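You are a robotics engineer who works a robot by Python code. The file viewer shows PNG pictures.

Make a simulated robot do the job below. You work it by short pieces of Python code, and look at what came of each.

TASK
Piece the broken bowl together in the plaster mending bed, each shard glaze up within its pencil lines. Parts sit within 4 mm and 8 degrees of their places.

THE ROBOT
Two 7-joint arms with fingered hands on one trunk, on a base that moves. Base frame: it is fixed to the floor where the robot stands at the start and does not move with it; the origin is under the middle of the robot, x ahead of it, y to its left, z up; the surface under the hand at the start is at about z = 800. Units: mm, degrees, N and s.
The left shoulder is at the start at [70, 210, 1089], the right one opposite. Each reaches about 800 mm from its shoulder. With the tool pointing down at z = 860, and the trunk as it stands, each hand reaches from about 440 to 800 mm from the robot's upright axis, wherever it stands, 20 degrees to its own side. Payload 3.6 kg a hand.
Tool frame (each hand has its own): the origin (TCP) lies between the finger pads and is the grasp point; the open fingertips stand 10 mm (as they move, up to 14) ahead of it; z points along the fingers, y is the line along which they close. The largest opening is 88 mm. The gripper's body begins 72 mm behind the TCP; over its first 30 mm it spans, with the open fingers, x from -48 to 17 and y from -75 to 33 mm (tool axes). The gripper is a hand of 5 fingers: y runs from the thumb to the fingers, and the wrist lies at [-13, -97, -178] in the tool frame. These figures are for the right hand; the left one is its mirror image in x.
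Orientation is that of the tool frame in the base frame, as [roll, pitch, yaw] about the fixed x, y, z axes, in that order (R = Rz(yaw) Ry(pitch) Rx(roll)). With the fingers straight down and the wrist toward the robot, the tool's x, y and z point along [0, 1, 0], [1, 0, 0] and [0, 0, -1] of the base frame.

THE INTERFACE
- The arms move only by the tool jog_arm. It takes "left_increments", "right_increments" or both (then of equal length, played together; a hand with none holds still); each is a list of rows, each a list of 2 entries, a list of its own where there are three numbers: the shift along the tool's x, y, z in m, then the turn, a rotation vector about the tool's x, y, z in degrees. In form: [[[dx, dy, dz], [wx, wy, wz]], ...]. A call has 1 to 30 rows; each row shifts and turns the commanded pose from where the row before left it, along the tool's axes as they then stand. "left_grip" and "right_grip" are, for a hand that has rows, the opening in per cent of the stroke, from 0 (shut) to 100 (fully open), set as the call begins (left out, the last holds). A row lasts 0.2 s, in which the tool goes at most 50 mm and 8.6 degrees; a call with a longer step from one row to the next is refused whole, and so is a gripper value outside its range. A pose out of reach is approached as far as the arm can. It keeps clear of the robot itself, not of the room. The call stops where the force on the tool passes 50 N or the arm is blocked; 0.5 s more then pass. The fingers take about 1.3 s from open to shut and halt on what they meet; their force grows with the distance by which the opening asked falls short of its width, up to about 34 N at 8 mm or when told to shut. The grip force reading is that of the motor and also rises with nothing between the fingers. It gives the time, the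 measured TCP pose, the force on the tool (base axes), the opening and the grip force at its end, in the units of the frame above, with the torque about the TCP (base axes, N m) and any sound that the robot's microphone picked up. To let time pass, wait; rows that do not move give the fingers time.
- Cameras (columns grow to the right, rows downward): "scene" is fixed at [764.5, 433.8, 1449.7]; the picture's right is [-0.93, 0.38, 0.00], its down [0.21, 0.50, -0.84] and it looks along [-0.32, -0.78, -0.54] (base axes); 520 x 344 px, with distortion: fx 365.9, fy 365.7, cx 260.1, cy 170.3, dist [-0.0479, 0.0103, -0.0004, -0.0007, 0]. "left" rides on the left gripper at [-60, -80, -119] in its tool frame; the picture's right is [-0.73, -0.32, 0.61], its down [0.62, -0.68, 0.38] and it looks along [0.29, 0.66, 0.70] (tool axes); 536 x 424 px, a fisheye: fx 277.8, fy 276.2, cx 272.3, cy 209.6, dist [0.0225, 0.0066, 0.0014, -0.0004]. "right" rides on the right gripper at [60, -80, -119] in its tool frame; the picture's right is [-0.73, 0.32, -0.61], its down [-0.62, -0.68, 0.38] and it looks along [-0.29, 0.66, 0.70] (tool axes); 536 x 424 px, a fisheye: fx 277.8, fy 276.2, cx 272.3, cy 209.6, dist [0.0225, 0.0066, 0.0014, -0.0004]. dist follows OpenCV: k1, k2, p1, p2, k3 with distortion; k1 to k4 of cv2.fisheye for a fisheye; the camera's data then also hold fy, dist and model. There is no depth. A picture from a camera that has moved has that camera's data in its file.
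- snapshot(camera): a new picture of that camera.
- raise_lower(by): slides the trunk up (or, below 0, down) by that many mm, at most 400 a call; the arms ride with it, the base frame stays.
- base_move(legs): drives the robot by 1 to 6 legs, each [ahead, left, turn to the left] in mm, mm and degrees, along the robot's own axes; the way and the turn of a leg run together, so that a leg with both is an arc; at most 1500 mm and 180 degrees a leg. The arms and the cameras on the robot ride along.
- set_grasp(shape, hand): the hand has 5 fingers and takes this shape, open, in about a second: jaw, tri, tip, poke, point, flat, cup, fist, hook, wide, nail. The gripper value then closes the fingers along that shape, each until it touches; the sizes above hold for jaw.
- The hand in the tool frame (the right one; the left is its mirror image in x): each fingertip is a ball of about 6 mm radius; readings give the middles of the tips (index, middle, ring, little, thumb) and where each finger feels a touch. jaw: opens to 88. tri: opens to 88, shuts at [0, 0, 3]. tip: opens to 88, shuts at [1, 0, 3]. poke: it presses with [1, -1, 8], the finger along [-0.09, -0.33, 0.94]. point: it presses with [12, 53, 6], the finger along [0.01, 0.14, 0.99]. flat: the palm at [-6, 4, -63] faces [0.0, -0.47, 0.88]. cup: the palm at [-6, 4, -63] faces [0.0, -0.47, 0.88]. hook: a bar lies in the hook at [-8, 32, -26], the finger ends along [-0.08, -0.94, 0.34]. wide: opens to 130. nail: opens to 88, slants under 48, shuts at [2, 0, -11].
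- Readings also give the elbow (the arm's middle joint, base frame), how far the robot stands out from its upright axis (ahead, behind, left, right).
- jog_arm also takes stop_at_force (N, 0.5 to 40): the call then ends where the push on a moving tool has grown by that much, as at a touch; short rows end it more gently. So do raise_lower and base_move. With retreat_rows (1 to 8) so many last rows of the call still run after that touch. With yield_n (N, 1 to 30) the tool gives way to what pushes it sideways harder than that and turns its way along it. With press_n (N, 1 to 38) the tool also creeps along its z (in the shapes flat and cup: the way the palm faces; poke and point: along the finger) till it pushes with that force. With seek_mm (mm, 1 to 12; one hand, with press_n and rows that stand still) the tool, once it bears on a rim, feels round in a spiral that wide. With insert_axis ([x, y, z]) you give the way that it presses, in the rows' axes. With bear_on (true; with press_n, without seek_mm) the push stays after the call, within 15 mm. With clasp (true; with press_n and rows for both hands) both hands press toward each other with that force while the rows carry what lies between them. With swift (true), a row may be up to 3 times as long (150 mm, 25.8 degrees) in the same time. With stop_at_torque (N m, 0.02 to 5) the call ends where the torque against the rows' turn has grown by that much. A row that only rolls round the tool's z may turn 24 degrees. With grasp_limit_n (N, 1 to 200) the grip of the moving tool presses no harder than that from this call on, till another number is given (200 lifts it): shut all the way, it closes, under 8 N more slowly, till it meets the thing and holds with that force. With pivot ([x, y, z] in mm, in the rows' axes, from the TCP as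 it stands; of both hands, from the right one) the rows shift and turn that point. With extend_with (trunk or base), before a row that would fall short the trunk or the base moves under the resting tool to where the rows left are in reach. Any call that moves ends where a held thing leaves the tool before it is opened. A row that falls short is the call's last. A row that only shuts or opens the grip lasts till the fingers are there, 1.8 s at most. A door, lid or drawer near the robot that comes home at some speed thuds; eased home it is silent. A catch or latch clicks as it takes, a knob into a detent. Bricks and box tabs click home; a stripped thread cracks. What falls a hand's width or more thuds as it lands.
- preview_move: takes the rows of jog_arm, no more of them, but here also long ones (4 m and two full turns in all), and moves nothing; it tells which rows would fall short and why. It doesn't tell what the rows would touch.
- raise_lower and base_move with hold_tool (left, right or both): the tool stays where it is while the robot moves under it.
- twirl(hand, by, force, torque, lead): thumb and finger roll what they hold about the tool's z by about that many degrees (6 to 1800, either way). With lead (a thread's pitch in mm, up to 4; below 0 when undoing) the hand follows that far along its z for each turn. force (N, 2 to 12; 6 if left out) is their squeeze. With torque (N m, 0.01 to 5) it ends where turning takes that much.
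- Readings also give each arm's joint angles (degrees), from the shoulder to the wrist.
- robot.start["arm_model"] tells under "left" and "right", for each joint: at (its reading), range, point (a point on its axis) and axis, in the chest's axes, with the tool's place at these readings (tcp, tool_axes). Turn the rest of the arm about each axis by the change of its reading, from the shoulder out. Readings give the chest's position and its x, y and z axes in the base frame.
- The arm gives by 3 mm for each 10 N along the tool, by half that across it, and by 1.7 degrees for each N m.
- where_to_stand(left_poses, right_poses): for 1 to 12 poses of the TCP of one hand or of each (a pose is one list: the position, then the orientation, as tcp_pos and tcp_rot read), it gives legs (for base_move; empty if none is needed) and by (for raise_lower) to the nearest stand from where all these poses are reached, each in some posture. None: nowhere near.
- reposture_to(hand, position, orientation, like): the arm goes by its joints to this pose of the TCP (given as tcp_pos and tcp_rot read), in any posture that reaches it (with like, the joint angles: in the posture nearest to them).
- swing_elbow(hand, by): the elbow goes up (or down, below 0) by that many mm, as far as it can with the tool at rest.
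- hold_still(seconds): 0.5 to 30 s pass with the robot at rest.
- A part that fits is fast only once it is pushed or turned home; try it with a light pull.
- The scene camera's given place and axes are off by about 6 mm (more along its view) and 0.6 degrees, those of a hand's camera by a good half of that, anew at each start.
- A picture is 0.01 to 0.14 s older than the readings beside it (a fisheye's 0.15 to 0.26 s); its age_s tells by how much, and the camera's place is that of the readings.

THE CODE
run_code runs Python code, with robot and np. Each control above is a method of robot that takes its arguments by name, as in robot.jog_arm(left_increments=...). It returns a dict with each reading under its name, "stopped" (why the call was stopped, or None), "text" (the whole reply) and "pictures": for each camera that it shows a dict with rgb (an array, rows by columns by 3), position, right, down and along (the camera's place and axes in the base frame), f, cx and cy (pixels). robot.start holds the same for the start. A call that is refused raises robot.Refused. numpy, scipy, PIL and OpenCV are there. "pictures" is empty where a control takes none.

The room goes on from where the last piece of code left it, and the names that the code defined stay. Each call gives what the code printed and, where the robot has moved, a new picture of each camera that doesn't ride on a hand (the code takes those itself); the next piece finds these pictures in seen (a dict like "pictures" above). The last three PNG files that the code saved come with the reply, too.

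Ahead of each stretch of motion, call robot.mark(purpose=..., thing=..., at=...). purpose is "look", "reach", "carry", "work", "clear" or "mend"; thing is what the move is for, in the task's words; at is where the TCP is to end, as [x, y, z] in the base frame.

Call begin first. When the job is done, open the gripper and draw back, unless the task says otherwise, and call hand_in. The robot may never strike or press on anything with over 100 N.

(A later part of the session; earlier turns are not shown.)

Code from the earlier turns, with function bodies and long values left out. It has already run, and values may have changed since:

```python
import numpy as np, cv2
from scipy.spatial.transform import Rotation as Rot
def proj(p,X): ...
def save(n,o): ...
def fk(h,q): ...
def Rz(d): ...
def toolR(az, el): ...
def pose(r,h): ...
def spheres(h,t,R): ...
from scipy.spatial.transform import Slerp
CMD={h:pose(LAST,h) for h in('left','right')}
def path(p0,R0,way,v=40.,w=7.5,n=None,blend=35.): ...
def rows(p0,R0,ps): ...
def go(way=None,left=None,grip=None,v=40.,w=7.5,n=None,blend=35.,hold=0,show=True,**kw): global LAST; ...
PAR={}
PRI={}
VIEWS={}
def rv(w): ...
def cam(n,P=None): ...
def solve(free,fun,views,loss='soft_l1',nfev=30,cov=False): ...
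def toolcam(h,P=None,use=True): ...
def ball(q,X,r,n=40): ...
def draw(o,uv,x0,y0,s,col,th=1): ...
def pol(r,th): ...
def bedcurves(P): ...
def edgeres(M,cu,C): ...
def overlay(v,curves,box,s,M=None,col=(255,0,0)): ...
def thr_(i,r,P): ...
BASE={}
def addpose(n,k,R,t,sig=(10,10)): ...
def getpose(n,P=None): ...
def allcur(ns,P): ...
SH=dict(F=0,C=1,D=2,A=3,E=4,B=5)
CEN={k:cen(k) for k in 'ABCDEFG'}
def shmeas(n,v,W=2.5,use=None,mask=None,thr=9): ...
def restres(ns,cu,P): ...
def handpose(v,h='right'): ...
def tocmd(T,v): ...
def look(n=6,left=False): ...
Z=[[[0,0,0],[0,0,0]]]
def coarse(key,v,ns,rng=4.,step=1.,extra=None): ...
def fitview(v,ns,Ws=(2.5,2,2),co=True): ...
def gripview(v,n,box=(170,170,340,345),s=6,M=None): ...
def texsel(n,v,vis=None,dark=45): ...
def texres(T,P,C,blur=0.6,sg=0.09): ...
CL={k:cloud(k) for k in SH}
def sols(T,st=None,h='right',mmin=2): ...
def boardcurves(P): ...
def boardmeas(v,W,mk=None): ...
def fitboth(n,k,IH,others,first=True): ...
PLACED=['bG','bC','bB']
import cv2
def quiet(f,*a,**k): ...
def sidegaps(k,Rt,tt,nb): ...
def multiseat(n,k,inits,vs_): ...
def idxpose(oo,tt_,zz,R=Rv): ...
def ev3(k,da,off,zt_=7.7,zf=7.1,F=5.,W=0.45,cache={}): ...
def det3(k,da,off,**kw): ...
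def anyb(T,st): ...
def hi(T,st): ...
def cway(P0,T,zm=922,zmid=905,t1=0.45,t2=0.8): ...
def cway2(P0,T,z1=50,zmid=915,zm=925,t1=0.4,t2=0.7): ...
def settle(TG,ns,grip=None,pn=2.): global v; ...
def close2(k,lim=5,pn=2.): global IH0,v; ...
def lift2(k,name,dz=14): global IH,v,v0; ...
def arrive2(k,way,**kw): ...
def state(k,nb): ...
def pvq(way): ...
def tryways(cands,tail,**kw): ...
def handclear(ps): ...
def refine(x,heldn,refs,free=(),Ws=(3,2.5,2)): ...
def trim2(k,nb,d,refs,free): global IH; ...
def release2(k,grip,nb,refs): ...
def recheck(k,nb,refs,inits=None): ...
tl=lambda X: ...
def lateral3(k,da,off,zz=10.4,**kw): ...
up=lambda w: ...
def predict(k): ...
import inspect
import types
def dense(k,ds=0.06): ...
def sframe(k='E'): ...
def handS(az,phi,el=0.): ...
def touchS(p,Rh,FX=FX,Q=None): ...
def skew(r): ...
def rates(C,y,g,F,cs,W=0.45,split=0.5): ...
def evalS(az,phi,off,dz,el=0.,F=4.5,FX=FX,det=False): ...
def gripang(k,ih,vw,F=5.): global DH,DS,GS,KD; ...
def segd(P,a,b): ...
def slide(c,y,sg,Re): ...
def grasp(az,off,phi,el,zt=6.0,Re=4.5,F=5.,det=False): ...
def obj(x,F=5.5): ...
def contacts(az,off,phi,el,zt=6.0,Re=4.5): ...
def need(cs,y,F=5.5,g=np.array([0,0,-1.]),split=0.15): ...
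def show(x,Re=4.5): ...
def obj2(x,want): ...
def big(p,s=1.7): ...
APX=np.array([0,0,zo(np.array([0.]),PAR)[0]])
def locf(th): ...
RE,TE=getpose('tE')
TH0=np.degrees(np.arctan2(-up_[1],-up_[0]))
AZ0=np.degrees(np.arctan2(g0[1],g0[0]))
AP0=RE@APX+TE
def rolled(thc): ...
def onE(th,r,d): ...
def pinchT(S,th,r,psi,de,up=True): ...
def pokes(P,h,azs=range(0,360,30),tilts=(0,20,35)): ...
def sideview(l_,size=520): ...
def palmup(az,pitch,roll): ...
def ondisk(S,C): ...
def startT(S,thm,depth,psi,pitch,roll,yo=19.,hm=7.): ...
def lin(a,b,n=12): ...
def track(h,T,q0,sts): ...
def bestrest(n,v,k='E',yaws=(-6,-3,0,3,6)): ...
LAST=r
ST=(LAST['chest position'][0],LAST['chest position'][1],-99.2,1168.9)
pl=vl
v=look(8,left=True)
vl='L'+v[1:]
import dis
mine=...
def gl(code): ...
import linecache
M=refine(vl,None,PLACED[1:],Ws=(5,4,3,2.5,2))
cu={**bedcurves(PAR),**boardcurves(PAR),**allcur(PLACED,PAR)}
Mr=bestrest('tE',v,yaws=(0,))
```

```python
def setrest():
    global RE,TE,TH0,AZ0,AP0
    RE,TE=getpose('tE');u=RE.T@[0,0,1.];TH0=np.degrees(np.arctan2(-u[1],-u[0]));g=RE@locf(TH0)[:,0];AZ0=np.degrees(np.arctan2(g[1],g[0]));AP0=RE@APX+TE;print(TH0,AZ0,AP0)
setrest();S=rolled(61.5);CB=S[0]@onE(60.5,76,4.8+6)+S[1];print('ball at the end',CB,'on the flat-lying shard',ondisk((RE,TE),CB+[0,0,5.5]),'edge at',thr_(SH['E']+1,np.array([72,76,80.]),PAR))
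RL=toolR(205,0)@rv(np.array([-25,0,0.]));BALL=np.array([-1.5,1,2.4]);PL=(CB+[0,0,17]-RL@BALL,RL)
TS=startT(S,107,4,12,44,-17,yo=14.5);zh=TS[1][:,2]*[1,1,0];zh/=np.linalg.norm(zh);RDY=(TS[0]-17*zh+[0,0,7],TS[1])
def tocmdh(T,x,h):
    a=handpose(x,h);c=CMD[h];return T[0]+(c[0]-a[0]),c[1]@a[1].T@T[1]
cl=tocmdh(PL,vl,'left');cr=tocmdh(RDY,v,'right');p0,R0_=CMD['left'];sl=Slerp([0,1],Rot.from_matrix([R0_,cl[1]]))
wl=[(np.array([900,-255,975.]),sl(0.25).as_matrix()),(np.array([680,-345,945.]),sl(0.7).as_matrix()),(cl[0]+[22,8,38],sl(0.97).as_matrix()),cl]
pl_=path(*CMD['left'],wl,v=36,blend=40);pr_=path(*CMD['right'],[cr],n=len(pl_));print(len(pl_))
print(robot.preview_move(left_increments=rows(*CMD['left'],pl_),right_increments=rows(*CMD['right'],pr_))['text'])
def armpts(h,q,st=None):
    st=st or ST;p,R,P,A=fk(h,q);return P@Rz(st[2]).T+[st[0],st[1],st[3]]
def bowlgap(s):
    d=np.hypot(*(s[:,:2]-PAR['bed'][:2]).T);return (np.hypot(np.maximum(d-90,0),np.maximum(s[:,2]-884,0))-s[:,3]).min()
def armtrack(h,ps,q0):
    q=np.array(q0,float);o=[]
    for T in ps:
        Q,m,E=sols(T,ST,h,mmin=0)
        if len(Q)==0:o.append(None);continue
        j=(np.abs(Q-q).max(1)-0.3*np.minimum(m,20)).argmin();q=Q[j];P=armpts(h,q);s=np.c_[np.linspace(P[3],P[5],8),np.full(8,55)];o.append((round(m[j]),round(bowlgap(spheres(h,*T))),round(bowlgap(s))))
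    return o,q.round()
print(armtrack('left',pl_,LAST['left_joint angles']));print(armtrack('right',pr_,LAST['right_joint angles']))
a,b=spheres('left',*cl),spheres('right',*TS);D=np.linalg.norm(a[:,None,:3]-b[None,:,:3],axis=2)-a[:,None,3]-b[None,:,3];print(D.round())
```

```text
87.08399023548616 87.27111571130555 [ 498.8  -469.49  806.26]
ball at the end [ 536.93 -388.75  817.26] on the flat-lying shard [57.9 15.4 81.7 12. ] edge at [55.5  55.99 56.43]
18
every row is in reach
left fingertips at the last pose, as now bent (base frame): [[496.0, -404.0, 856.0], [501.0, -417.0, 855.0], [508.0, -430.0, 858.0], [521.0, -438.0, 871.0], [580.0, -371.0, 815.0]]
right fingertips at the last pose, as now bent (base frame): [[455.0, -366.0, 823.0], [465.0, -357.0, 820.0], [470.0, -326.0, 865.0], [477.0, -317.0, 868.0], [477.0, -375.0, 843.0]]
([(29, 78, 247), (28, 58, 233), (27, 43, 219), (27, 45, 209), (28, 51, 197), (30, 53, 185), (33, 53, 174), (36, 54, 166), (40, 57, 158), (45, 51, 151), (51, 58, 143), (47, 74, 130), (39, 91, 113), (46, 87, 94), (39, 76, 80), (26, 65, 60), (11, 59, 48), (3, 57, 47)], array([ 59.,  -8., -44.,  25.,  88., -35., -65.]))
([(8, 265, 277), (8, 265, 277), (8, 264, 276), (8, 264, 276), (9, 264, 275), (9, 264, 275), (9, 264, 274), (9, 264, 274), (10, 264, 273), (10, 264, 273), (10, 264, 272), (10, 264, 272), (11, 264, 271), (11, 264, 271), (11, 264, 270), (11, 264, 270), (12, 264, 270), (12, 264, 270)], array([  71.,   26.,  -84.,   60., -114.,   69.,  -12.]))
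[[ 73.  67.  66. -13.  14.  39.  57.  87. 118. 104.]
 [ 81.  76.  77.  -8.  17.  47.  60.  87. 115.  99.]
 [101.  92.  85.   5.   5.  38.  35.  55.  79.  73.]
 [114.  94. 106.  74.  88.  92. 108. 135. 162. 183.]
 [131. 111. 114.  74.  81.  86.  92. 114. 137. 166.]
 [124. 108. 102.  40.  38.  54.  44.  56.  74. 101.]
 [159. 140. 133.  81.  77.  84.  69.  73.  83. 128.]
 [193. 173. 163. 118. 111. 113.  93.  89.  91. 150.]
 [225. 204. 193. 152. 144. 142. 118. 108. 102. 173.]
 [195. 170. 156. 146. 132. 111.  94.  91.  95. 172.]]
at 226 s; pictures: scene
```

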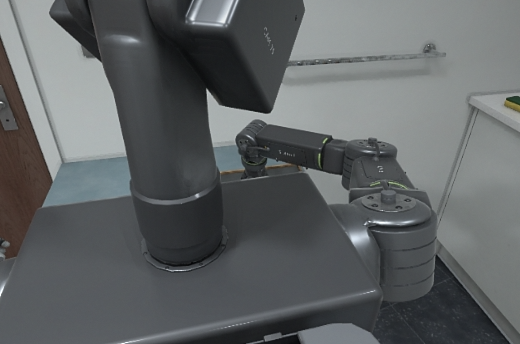

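```python
RL=toolR(221,0)@rv(np.array([-25,0,0.]));PL=(CB+[0,0,17]-RL@BALL,RL);cl=tocmdh(PL,vl,'left');p0,R0_=CMD['left'];sl=Slerp([0,1],Rot.from_matrix([R0_,cl[1]]))
wl=[(np.array([900,-255,970.]),sl(0.25).as_matrix()),(np.array([680,-345,940.]),sl(0.7).as_matrix()),(cl[0]+[22,8,38],sl(0.97).as_matrix()),cl]
pl_=path(*CMD['left'],wl,v=36,blend=40);print(armtrack('left',pl_+[(cl[0]-[0,0,20],cl[1])],LAST['left_joint angles']))
pv=robot.preview_move(left_increments=rows(*CMD['left'],pl_+[(cl[0]-[0,0,20],cl[1])]))['text'];print(pv[:80])
if pv.startswith('every'):
    robot.mark(purpose='reach',thing='last wall shard, with leaves',at=[float(a) for a in cl[0]])
    LAST=robot.set_grasp(shape='poke',hand='left');print(LAST['left_fingertips'],LAST['left_tcp_pos'])
    r=go([cr],left=wl,v=36,blend=40,hold=1);print({k:r[k] for k in r if k.startswith('left')})
    pv_,pl=v,vl;v=look(8,left=True);vl='L'+v[1:];PAR['v_'+v]=PAR['v_'+pv_].copy();PAR['v_'+vl]=PAR['v_'+pl].copy()
    save('a.png',np.hstack([big(VIEWS[v]),big(VIEWS[vl])]))
```

```text
([(29, 78, 246), (27, 58, 231), (26, 42, 217), (26, 41, 206), (26, 46, 195), (28, 48, 184), (30, 48, 174), (33, 48, 167), (37, 53, 159), (41, 49, 152), (43, 59, 143), (45, 77, 131), (50, 92, 114), (46, 90, 97), (38, 81, 86), (32, 71, 75), (26, 66, 65), (24, 64, 60), (19, 53, 46)], array([  73.,   -1., -112.,   41.,   24.,   -4.,   72.]))
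every row is in reach
left fingertips at the last pose, as now bent (base frame)
[[-2.3, 4.4, 4.0], [8.1, -3.1, -35.3], [21.6, -6.8, -41.3], [31.3, -6.9, -45.9], [-11.1, 1.8, -30.4]] [1029.9, -202.9, 948.1]
right meas-cmd [-5.7 -0.1  0.1] [-0.13 -0.08  0.21]
left meas-cmd [-1.5 -0.2 -1.4] [ 0.01 -0.24  0.12]
t 232.8 stopped None {'right_tcp_pos': [465.3, -367.3, 832.6], 'right_tcp_rot': [-135.1, -12.2, -140.0], 'right_contact_force': [0.0, -1.0, -0.6], 'right_wrist_torque': [0.02, -0.01, -0.02], 'right_gripper_width': 19.1, 'right_finger_force': 0.1, 'right_shape': 'tri', 'right_fingertips': [[7.2, 14.1, 3.1], [-7.2, 14.5, 3.0], [-20.6, -6.0, -47.0], [-30.5, -7.3, -51.6], [0.3, -15.7, 1.9]], 'right_joint angles': [74.4, 26.4, -90.0, 61.3, -110.1, 66.7, -10.6], 'right_elbow': [369.7, -20.4, 1092.3], "right joints allow a turn about the tool's z of": [50.0, -70.0], 'chest position': [740.1, 267.3, 1168.7]}
{'left_tcp_pos': [539.7, -389.5, 836.1], 'left_tcp_rot': [155.4, -0.2, -49.2], 'left_contact_force': [0.2, 0.3, -1.4], 'left_wrist_torque': [0.0, 0.03, -0.03], 'left_gripper_width': 0.1, 'left_finger_force': 0.1, 'left_shape': 'poke', 'left_fingertips': [[-1.7, -0.2, 3.1], [8.4, -2.2, -39.7], [21.2, -6.1, -46.5], [31.2, -8.2, -51.7], [-5.3, -1.5, -35.0]], 'left_joint angles': [73.3, 3.1, -104.8, 48.3, 36.7, -9.0, 53.8], 'left_elbow': [883.5, -116.8, 1072.8], "left joints allow a turn about the tool's z of": [30.0, -60.0]}
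at 233 s; pictures: scene, a.png
```

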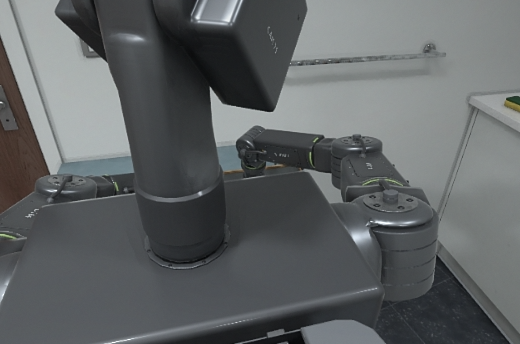

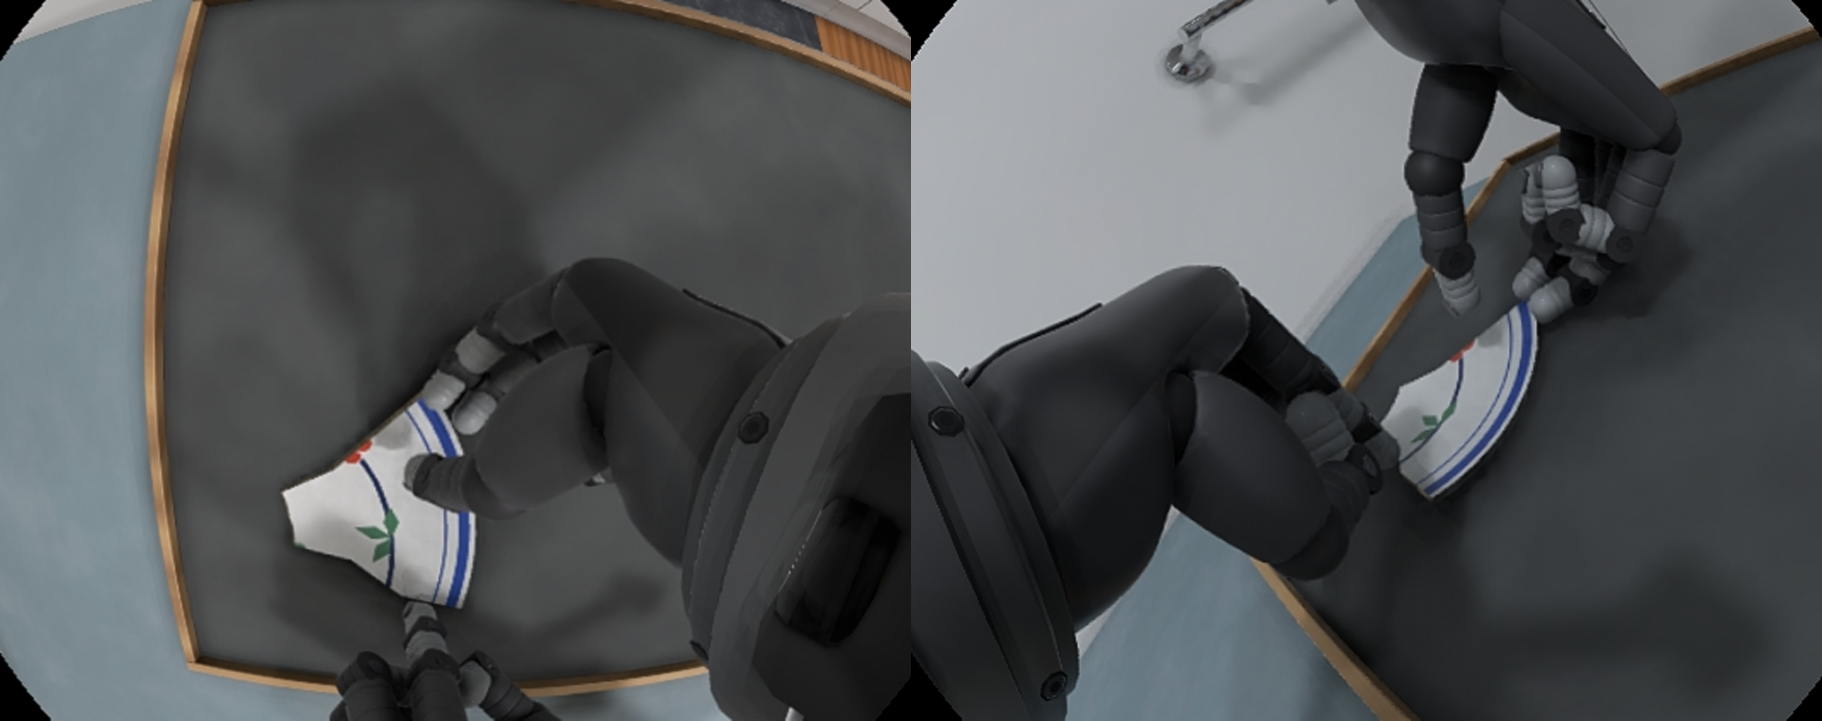

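```python
def maskL(x,xr):
    m=np.zeros((424,536),np.uint8);cv2.fillPoly(m,[np.array([(0,200),(150,160),(200,152),(245,195),(290,245),(294,270),(280,292),(250,335),(225,345),(150,424),(0,424)])],1)
    q=cam(x);p,R=handpose(xr);ft=np.array(VIEWS[xr]['read']['right_fingertips'])
    for f,b in((ft[0],[0,14,-20]),(ft[1],[0,14,-20]),(ft[4],[0,-10,-35])):
        cv2.fillConvexPoly(m,cv2.convexHull(np.round(np.vstack([ball(q,p+R@f,8),ball(q,p+R@(f+b),10)])).astype(np.int32)),1)
    VIEWS[x]['hm']=m>0
def maskR(x,extra=None):
    m=np.zeros((424,536),np.uint8);cv2.fillPoly(m,[np.array([(322,160),(345,148),(536,160),(536,424),(405,424),(398,330),(360,282),(325,296),(295,308),(272,303),(266,280),(276,252),(296,222),(328,200)])],1)
    ft=np.array(VIEWS[x]['read']['right_fingertips']);q=toolcam('right');cv2.line(m,tuple(np.round(proj(q,ft[4])).astype(int)),(280,290),1,29)
    if extra is not None:
        q=cam(x)
        for a,b in extra:cv2.fillConvexPoly(m,cv2.convexHull(np.round(np.vstack([ball(q,a,8.5),ball(q,b,11)])).astype(np.int32)),1)
    VIEWS[x]['hm']=m>0
def lefttip(x):
    p,R=handpose(x,'left');f=np.array(VIEWS[x]['read']['left_fingertips'][0]);return p+R@f,p+R@(f+[-3,12,-30])
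for x in(v,vl):PRI['v_'+x]=(PAR['v_'+x].copy(),np.array([3,3,1.5,.2,.2,.5]))
maskL(vl,v);coarse('v_'+vl,vl,['tE'],rng=5,step=1.2);Ml=fitview(vl,['tE'],Ws=(3,2,2),co=False)
maskR(v,[lefttip(vl)]);coarse('v_'+v,v,['tE'],rng=3,step=1.);Mr=fitview(v,['tE'],Ws=(3,2,2),co=False)
def tipsR(x=None):
    x=x or v;p,R=handpose(x);return np.array(VIEWS[x]['read']['right_fingertips'])[[0,1,4]]@R.T+p
def twoviews(n,M,bl=(250,100,450,300),br=(150,190,350,390),s=4.5):
    o=[]
    for x,b in((v,br),(vl,bl)):
        im=overlay(x,{k_:X for k_,X in allcur([n],PAR).items() if k_[1][:2]=='e_' and k_[1][-2:]!='_m'},b,s,M);q=cam(x)
        for c in list(tipsR())+[lefttip(vl)[0]]:draw(im,np.vstack([ball(q,c,6),ball(q,c,6)[:1]]),b[0],b[1],s,(0,255,255))
        o.append(im)
    save('a.png',np.hstack(o))
twoviews('tE',Ml+Mr);lt=lefttip(vl)[0];print('left tip',lt,'wanted',CB,'right tips',tipsR(),[ondisk((RE,TE),c) for c in tipsR()],[ondisk(S,c) for c in tipsR()])
```

```text
L89 rms 1.89 n 77 [-0.92  2.66  4.07  0.58 -0.66  0.89]
R89 rms 0.88 n 128 [-1.09 -3.2   2.24  0.07  0.18  1.59]
left tip [ 539.85 -386.49  836.82] wanted [ 536.93 -388.75  817.26] right tips [[ 453.81 -369.29  823.42]
 [ 464.07 -359.71  820.18]
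 [ 475.76 -376.91  843.35]] [array([120.9,  -5.3,  -0.9,   9.5]), array([112.4, -10.2,  13.7,   9.5]), array([112.4,   8.9,  10.4,  34.1])] [array([118.9,  -5.5,   2.5,  -6.8]), array([111.1, -10.4,  15.9,  -5.1]), array([114.8,   5.4,   7.6,  21.2])]
at 233 s; pictures: a.png
```

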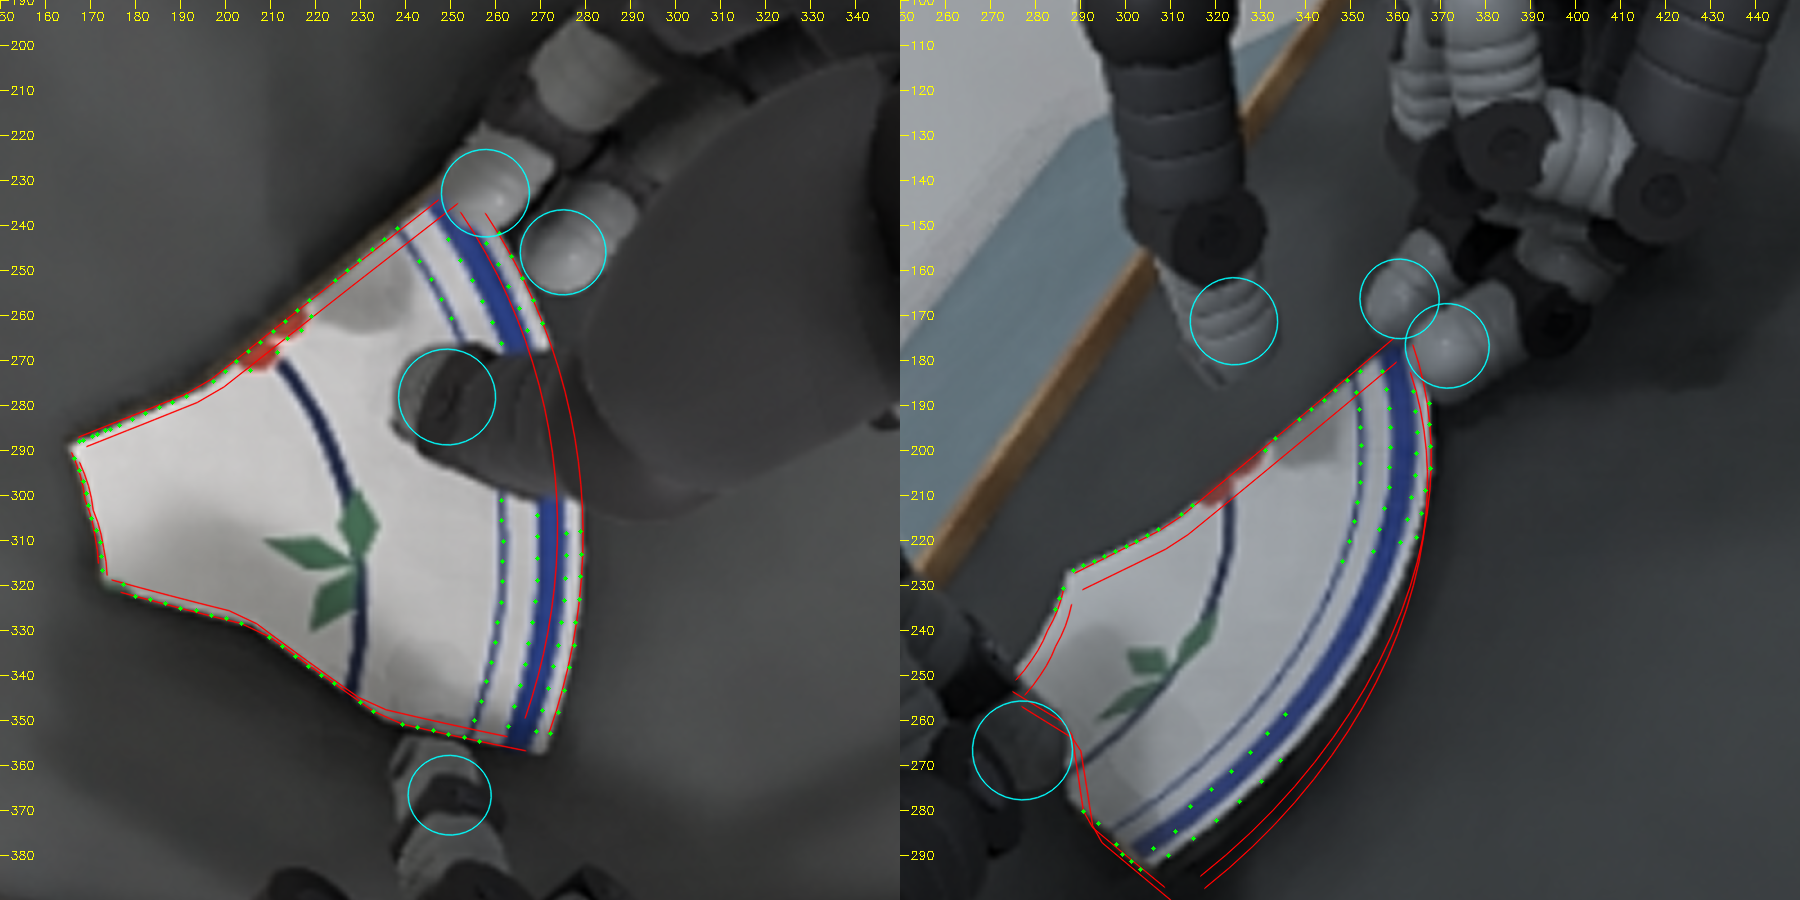

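```python
def regview(x,n,x0,rng=6,step=2.,keep=6):
    q=cam(x);R,t=getpose(n);c=R@CEN[BASE[n][0]]+t;d=c-q['position'];d/=np.linalg.norm(d);a=np.cross(d,q['down']);a/=np.linalg.norm(a);b=np.cross(d,a);cand=[]
    for i in np.arange(-rng,rng+.1,step):
        for j in np.arange(-rng,rng+.1,step):
            PAR['v_'+x]=x0+np.r_[i*a+j*b,0,0,0];T_=[texsel(n,x)];e=texres(T_,PAR,{x:cam(x)});cand.append((np.mean(np.minimum(e**2,9)),PAR['v_'+x].copy()))
    cand.sort(key=lambda o:o[0]);outs=[]
    for s_,p_ in cand[:keep]:
        PAR['v_'+x]=p_.copy()
        for W in(3,2.5,2):
            M=shmeas(n,x,W);T_=[texsel(n,x)];e=solve(['v_'+x],lambda P,C:np.r_[edgeres(M,allcur([n],P),C),texres(T_,P,C)],[x],nfev=6)[0]
        outs.append((e-0.003*sum(len(m[2]) for m in M),e,sum(len(m[2]) for m in M),PAR['v_'+x].copy(),M))
    outs.sort(key=lambda o:o[0]);PAR['v_'+x]=outs[0][3];print(x,[(round(o[1],2),o[2]) for o in outs],PAR['v_'+x]);return outs[0][4]
Ml=regview(vl,'tE',PAR['v_'+pl].copy(),rng=8);maskR(v,[lefttip(vl)]);Mr=regview(v,'tE',PAR['v_'+pv_].copy(),rng=4)
twoviews('tE',Ml+Mr);lt=lefttip(vl)[0];print('left tip',lt,'wanted',CB,'right tips',tipsR(),[ondisk((RE,TE),c) for c in tipsR()])
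```

```text
L89 [(np.float64(0.61), 91), (np.float64(0.62), 90), (np.float64(0.57), 70), (np.float64(0.58), 71), (np.float64(0.64), 72), (np.float64(0.7), 48)] [ 1.95  1.16 -2.58 -0.03  0.26  0.71]
R89 [(np.float64(0.26), 113), (np.float64(0.26), 113), (np.float64(0.31), 115), (np.float64(0.37), 132), (np.float64(0.38), 127), (np.float64(0.37), 115)] [ 1.66 -2.61  0.93  0.19  0.4   0.87]
left tip [ 541.14 -388.64  832.24] wanted [ 536.93 -388.75  817.26] right tips [[ 455.84 -368.65  822.  ]
 [ 466.2  -359.2   818.73]
 [ 477.77 -376.59  841.82]] [array([119.4,  -5. ,   1.6,   8.8]), array([110.9,  -9.9,  16.2,   8.6]), array([110.3,   9.3,  13.2,  33.1])]
at 233 s; pictures: a.png
```

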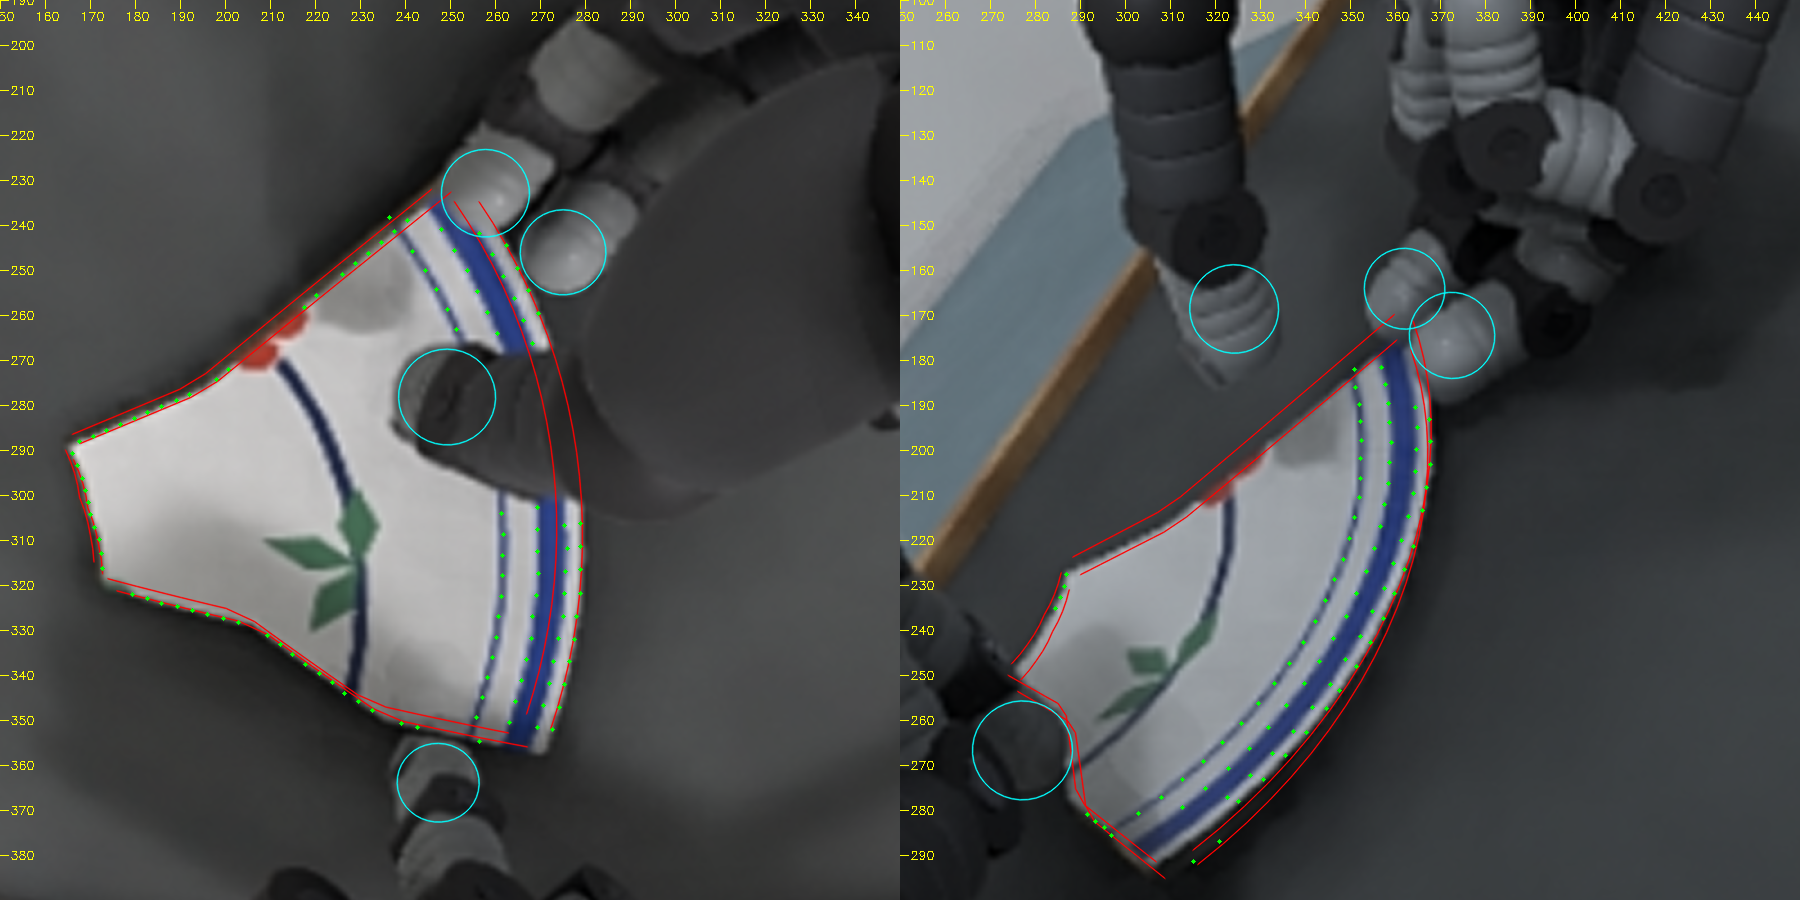

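```python
def fit2(n,inits,free=True,sv=(1.5,1.5,1.0,.2,.2,.3),rest=True):
    "pose of the shard from both hand cameras; the left view is tied to it loosely"
    outs=[];xr,xl=PAR['v_'+v].copy(),PAR['v_'+vl].copy();PRI['v_'+vl]=(xl.copy(),np.array(sv))
    for R,t in inits:
        addpose(n,'E',R,t,(5,6));PAR['v_'+vl]=xl.copy();coarse(n,v,[n],rng=2.4,step=1.2)
        for W,vs_ in((3.5,[v]),(3,[v]),(3,[v,vl]),(2.5,[v,vl]),(2,[v,vl])):
            M=sum([shmeas(n,x,W) for x in vs_],[]);T_=[texsel(n,x) for x in vs_]
            def f(P,C):
                cu=allcur([n],P);return np.r_[edgeres(M,cu,C),texres(T_,P,C),0.3*restres([n],cu,P) if rest else []]
            e,sd=solve([n]+(['v_'+vl] if len(vs_)>1 and free else []),f,vs_,nfev=6,cov=True)
        outs.append((e-0.002*sum(len(m[2]) for m in M),e,getpose(n),PAR['v_'+vl].copy(),M))
    outs.sort(key=lambda o:o[0]);addpose(n,'E',*outs[0][2],(3,4));PAR['v_'+vl]=outs[0][3];R,t=getpose(n);u=R.T@[0,0,1.];X=CL['E'][0]@R.T+t
    print(n,[(round(o[1],2),sum(len(m[2]) for m in o[4])) for o in outs],'contact theta',round(np.degrees(np.arctan2(-u[1],-u[0])),1),'slope',round(np.degrees(np.arccos(u[2])),1),'lowest',round(X[:,2].min()-PAR['zt'][0],1),'left view',PAR['v_'+vl]);return outs[0][4]
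v=look(6,left=True);vl='L'+v[1:];PAR['v_'+v]=PAR['v_'+pv_].copy();PAR['v_'+vl]=PAR['v_'+pl].copy();maskL(vl,v);maskR(v,[lefttip(vl)])
print(np.abs(VIEWS[v]['img']-VIEWS['R89']['img'])[230:360,160:280].mean())
M=fit2('hE',[rolled(th) for th in(87,92,97)],sv=(3,3,2,.2,.2,.3));twoviews('hE',M);R,t=getpose('hE');print('moved',R@CEN['E']+t-RE@CEN['E']-TE,np.degrees(Rot.from_matrix(R@RE.T).as_rotvec()),[ondisk((R,t),c) for c in tipsR()],lefttip(vl)[0])
```

```text
1.5512545
hE [(np.float64(0.25), 237), (np.float64(0.52), 203), (np.float64(0.52), 200)] contact theta 94.7 slope 31.2 lowest -1.4 left view [-1.01  1.69 -0.37  0.26 -0.17  0.14]
moved [-2.17  0.97 -0.35] [ 0.74 -3.96  0.46] [array([119.4,  -5.4,   1.6,  12.2]), array([110.8, -10.3,  16.4,  11.2]), array([108.9,   9. ,  15.4,  35.5])] [ 537.53 -387.26  833.47]
at 233 s; pictures: a.png
```

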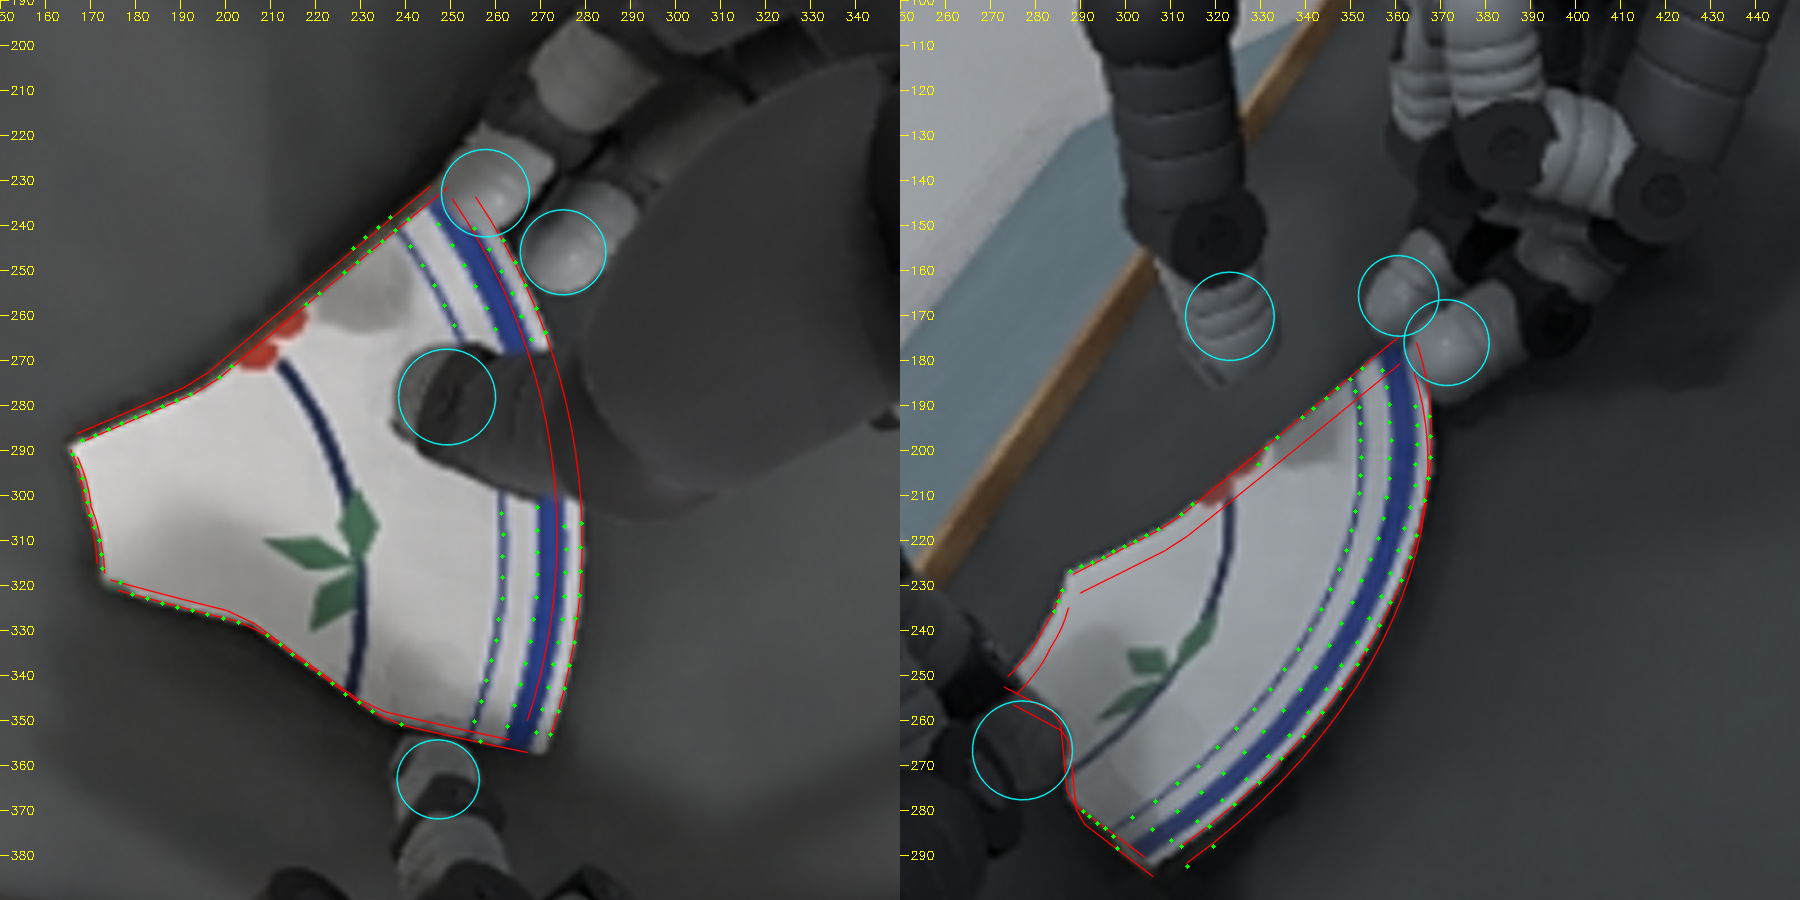

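```python
R,t=getpose('hE');addpose('hE','E',R,t+[0,0,0.9],(3,4));PAR['v_'+v][2]+=0.9;PAR['v_'+vl][2]+=0.9
addpose('tE','E',*getpose('hE'),(4,5));setrest()
def sideview(l_,x0,S=9.,yr=(-35,65),zr=(-75,20),g=2.6):
    r_='R'+l_[1:];p,R=handpose(r_);q=cam(l_);yy,zz=np.meshgrid(np.arange(int((yr[1]-yr[0])*S))/S+yr[0],np.arange(int((zr[1]-zr[0])*S))/S+zr[0]);X=np.stack([np.full_like(yy,x0),yy,zz],-1)@R.T+p;uv=proj(q,X).astype(np.float32)
    im=cv2.remap(np.clip(VIEWS[l_]['img']*g,0,255).astype(np.uint8),uv[...,0],uv[...,1],cv2.INTER_CUBIC);h=X[...,2]-PAR['zt'][0];im[np.abs(h)<0.1]=(255,0,0);im[np.abs(h-6)<0.07]=(255,160,0)
    for a in range(-30,61,10):cv2.putText(im,str(a),(int((a-yr[0])*S)-8,14),0,0.45,(255,255,0))
    for a in range(-70,21,10):cv2.putText(im,str(a),(2,int((a-zr[0])*S)+4),0,0.45,(255,255,0))
    for f in VIEWS[r_]['read']['right_fingertips'][1:2]:cv2.circle(im,(int((f[1]-yr[0])*S),int((f[2]-zr[0])*S)),int(6*S),(0,255,255))
    d=p-q['position'];print((R.T@d/np.linalg.norm(d)).round(2));return im
save('a.png',np.hstack([sideview(vl,-7.2),sideview(vl,-33)]));print(tipsR()[:,2]-PAR['zt'][0])
```

```text
94.67171882943211 94.1977439866255 [ 497.37 -468.51  805.71]
[0.79 0.44 0.42]
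[0.79 0.44 0.42]
[16.63 13.39 36.62]
at 233 s; pictures: a.png
```

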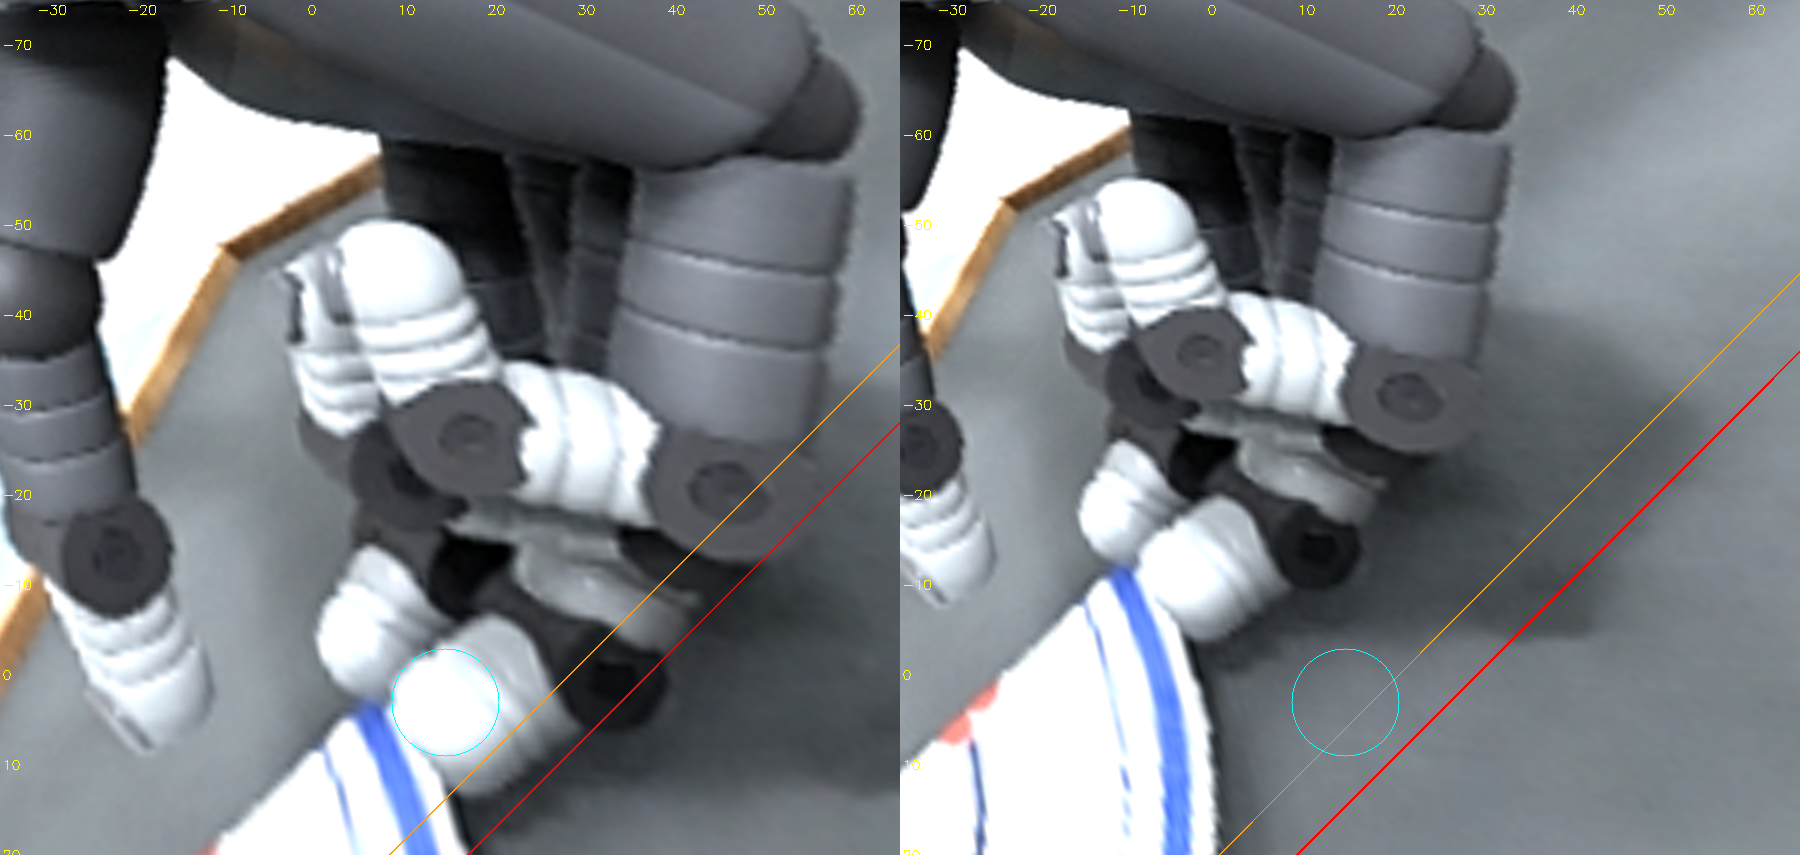

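```python
def palm2(az,pitch,rho):
    a=np.array([np.cos(np.radians(az)),np.sin(np.radians(az)),0]);return rv(a*rho)@palmup(az,pitch,0)
FT=np.array([[7.2,14.1,3.1],[-7.2,14.5,3.0],[0.3,-15.7,1.9]]);DIP=np.array([[-7.2,29,-3],[7.2,22.5,-7.3],[-7.2,42,-24],[-33,21,-31]])
def startT2(S,thm,depth,psi,pitch,rho,gap=0.3):
    P=S[0]@onE(thm,89.7,0)+S[1];g=S[0]@locf(thm+4.5)[:,0];az=np.degrees(np.arctan2(-g[1],-g[0]))+psi;R=palm2(az,pitch,rho)
    gm=S[0]@locf(thm)[:,0]*[1,1,0];c=P-depth*gm/np.linalg.norm(gm);p=c-R@FT[1];p[2]=PAR['zt'][0]+gap-min((DIP@R.T)[:,2].min()-6.7,(FT@R.T)[:,2].min()-6.5)
    return (p,R),np.array([np.cos(np.radians(az)),np.sin(np.radians(az)),0])
S=rolled(59.)
for thm,psi,pitch,rho in((107,15,60,-15),(108,20,60,-15),(108,25,58,-18),(108.5,30,56,-15),(109,35,55,-12),(109,35,55,-18)):
    T,zh=startT2(S,thm,4.5,psi,pitch,rho);print((thm,psi,pitch,rho),T[0].round(1),'ik',round(anyb(T,ST)),'heights',((FT@T[1].T+T[0])[:,2]-806.5).round(1),[ondisk(S,T[0]+T[1]@f).tolist() for f in FT])
    n_=S[0]@locf(112)[:,2];print('    plate normal in tool',(T[1].T@n_).round(2),'mismatch',round(np.degrees(np.arctan2(-(T[1].T@n_)[2],-(T[1].T@n_)[1]))),robot.preview_move(right_increments=rows(*CMD['right'],[tocmd((T[0]-18*zh,T[1]),v),tocmd(T,v)]))['text'].split('\n')[0])
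```

```text
(107, 15, 60, -15) [ 476.1 -383.3  826.9] ik 0 heights [12.8  9.  26.4] [[114.7, 9.0, 7.1, -6.8], [105.5, 5.5, 21.4, -5.4], [108.2, 27.9, 11.2, 15.9]]
    plate normal in tool [-0.13 -0.71 -0.7 ] mismatch 45 every row is in reach
(108, 20, 60, -15) [ 475.9 -383.4  826.9] ik 7 heights [12.8  9.  26.4] [[115.4, 10.3, 5.9, -7.0], [106.3, 5.6, 20.1, -5.9], [107.1, 27.3, 12.5, 16.3]]
    plate normal in tool [-0.1  -0.73 -0.67] mismatch 42 every row is in reach
(108, 25, 58, -18) [ 477.2 -382.4  827.9] ik 19 heights [14.1  9.5 27.9] [[115.4, 11.0, 5.7, -5.5], [106.5, 5.5, 20.0, -5.5], [105.0, 25.3, 15.4, 18.5]]
    plate normal in tool [-0.03 -0.78 -0.63] mismatch 39 every row is in reach
(108.5, 30, 56, -15) [ 476.9 -382.3  828.6] ik 21 heights [13.9 10.  29.2] [[115.6, 12.3, 5.2, -5.5], [107.0, 5.5, 19.2, -5.3], [105.0, 24.0, 15.7, 19.7]]
    plate normal in tool [-0.04 -0.82 -0.57] mismatch 35 every row is in reach
(109, 35, 55, -12) [ 476.6 -382.3  828.9] ik 20 heights [13.5 10.3 29.7] [[115.6, 13.5, 4.9, -5.7], [107.5, 5.5, 18.4, -5.2], [104.9, 23.1, 16.2, 20.2]]
    plate normal in tool [-0.06 -0.84 -0.54] mismatch 33 every row is in reach
(109, 35, 55, -18) [ 477.4 -381.3  829.2] ik 23 heights [14.8 10.3 29.9] [[115.8, 13.0, 4.7, -4.4], [107.5, 5.5, 18.5, -5.3], [103.5, 21.7, 18.4, 20.8]]
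    plate normal in tool [ 0.04 -0.84 -0.54] mismatch 33 every row is in reach
at 233 s; pictures: scene
```

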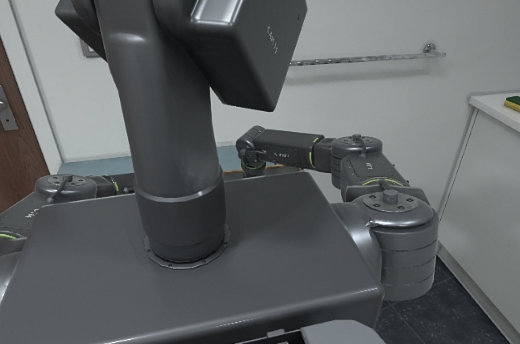

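```python
S=rolled(58.5);TS,zh=startT2(S,108,3.5,18,59,-17);RDY=(TS[0]-21*zh+[0,0,2.5],TS[1]);cr=tocmd(RDY,v)
PP=S[0]@onE(59.5,76,4.8)+S[1];print('press point',PP,'flat-lying surface there',ondisk(rolled(87.1),PP+[0,0,5]))
a=handpose(vl,'left');lt=lefttip(vl)[0];fd=a[1]@np.array([0.09,-0.33,0.94]);print('finger',fd)
goal=PP-fd*(7+11.5)/(-fd[2])-1.0*np.r_[pol(1,221.),0];cl=(CMD['left'][0]+goal-lt,CMD['left'][1]);print(goal-lt)
robot.mark(purpose='work',thing='last wall shard, with leaves',at=[float(a) for a in cl[0]+fd*12])
r=go([(CMD['right'][0]-7*zh+[0,0,2],lin(CMD['right'],cr,5)[1][1]),cr],left=[cl],n=5,blend=8)
if not r['stopped']:
    r=robot.jog_arm(left_increments=Z*5,press_n=6,bear_on=True);LAST=r;print(r['stopped'],{k:r[k] for k in r if k.startswith('left')});CMD['left']=pose(r,'left')
    pv_,pl=v,vl;v=look(8,left=True);vl='L'+v[1:];PAR['v_'+v]=PAR['v_'+pv_].copy();PAR['v_'+vl]=PAR['v_'+pl].copy();maskL(vl,v);maskR(v,[lefttip(vl)])
    M=fit2('hE',[rolled(th) for th in(58,62,66)],rest=False);twoviews('hE',M);SE=getpose('hE');print([ondisk(SE,c) for c in tipsR()],tipsR()[:,2]-806.5,ondisk(SE,lefttip(vl)[0]))
```

```text
press point [ 536.17 -388.09  811.26] flat-lying surface there [58.2 15.7 80.9  4.9]
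finger [-0.   -0.12 -0.99]
[-0.53  2.14 -4.61]
right meas-cmd [-3.6  1.5  0.1] [ 0.23 -0.14  0.06]
left meas-cmd [-2.2 -1.1  0.8] [ 0.09 -0.18  0.12]
t 234.5 stopped None {'right_tcp_pos': [465.2, -363.7, 829.0], 'right_tcp_rot': [-149.4, -16.8, -145.1], 'right_contact_force': [-0.3, -0.2, -0.8], 'right_wrist_torque': [0.0, 0.01, 0.02], 'right_gripper_width': 19.1, 'right_finger_force': 0.1, 'right_shape': 'tri', 'right_fingertips': [[7.2, 14.1, 3.1], [-7.2, 14.5, 3.0], [-20.6, -6.0, -47.0], [-30.5, -7.3, -51.6], [0.3, -15.7, 1.9]], 'right_joint angles': [79.9, 14.5, -102.6, 48.4, -105.6, 76.4, -3.6], 'right_elbow': [425.2, -49.4, 1108.7], "right joints allow a turn about the tool's z of": [50.0, -90.0], 'chest position': [740.4, 267.0, 1168.9]}
None {'left_tcp_pos': [539.0, -389.4, 821.8], 'left_tcp_rot': [155.4, -0.1, -49.2], 'left_contact_force': [0.2, 0.3, -0.3], 'left_mean force': [-0.09, -0.2, -0.23], 'left_still pressing with': 6, 'left_wrist_torque': [0.0, -0.03, 0.01], 'left_gripper_width': 0.1, 'left_finger_force': 0.0, 'left_shape': 'poke', 'left_fingertips': [[-1.7, -0.2, 3.1], [8.4, -2.2, -39.7], [21.2, -6.1, -46.5], [31.2, -8.2, -51.7], [-5.3, -1.5, -35.0]], 'left_joint angles': [71.6, 1.3, -105.4, 44.2, 36.9, -6.7, 53.3], 'left_elbow': [871.4, -112.9, 1063.1], "left joints allow a turn about the tool's z of": [0.0, -70.0]}
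hE [(np.float64(0.58), 152), (np.float64(0.61), 152), (np.float64(0.6), 136)] contact theta 69.4 slope 31.4 lowest -0.0 left view [-1.31  1.84  0.46  0.32 -0.12 -0.06]
[array([118.8, -12.2,   2.7,  -2.5]), array([111.1, -15.8,  16.7,  -2.1]), array([112.2,   6.7,  11.2,  19.3])] [16.38 12.11 29.9 ] [59.  14.  81.6 12. ]
at 236 s; pictures: scene, a.png
```

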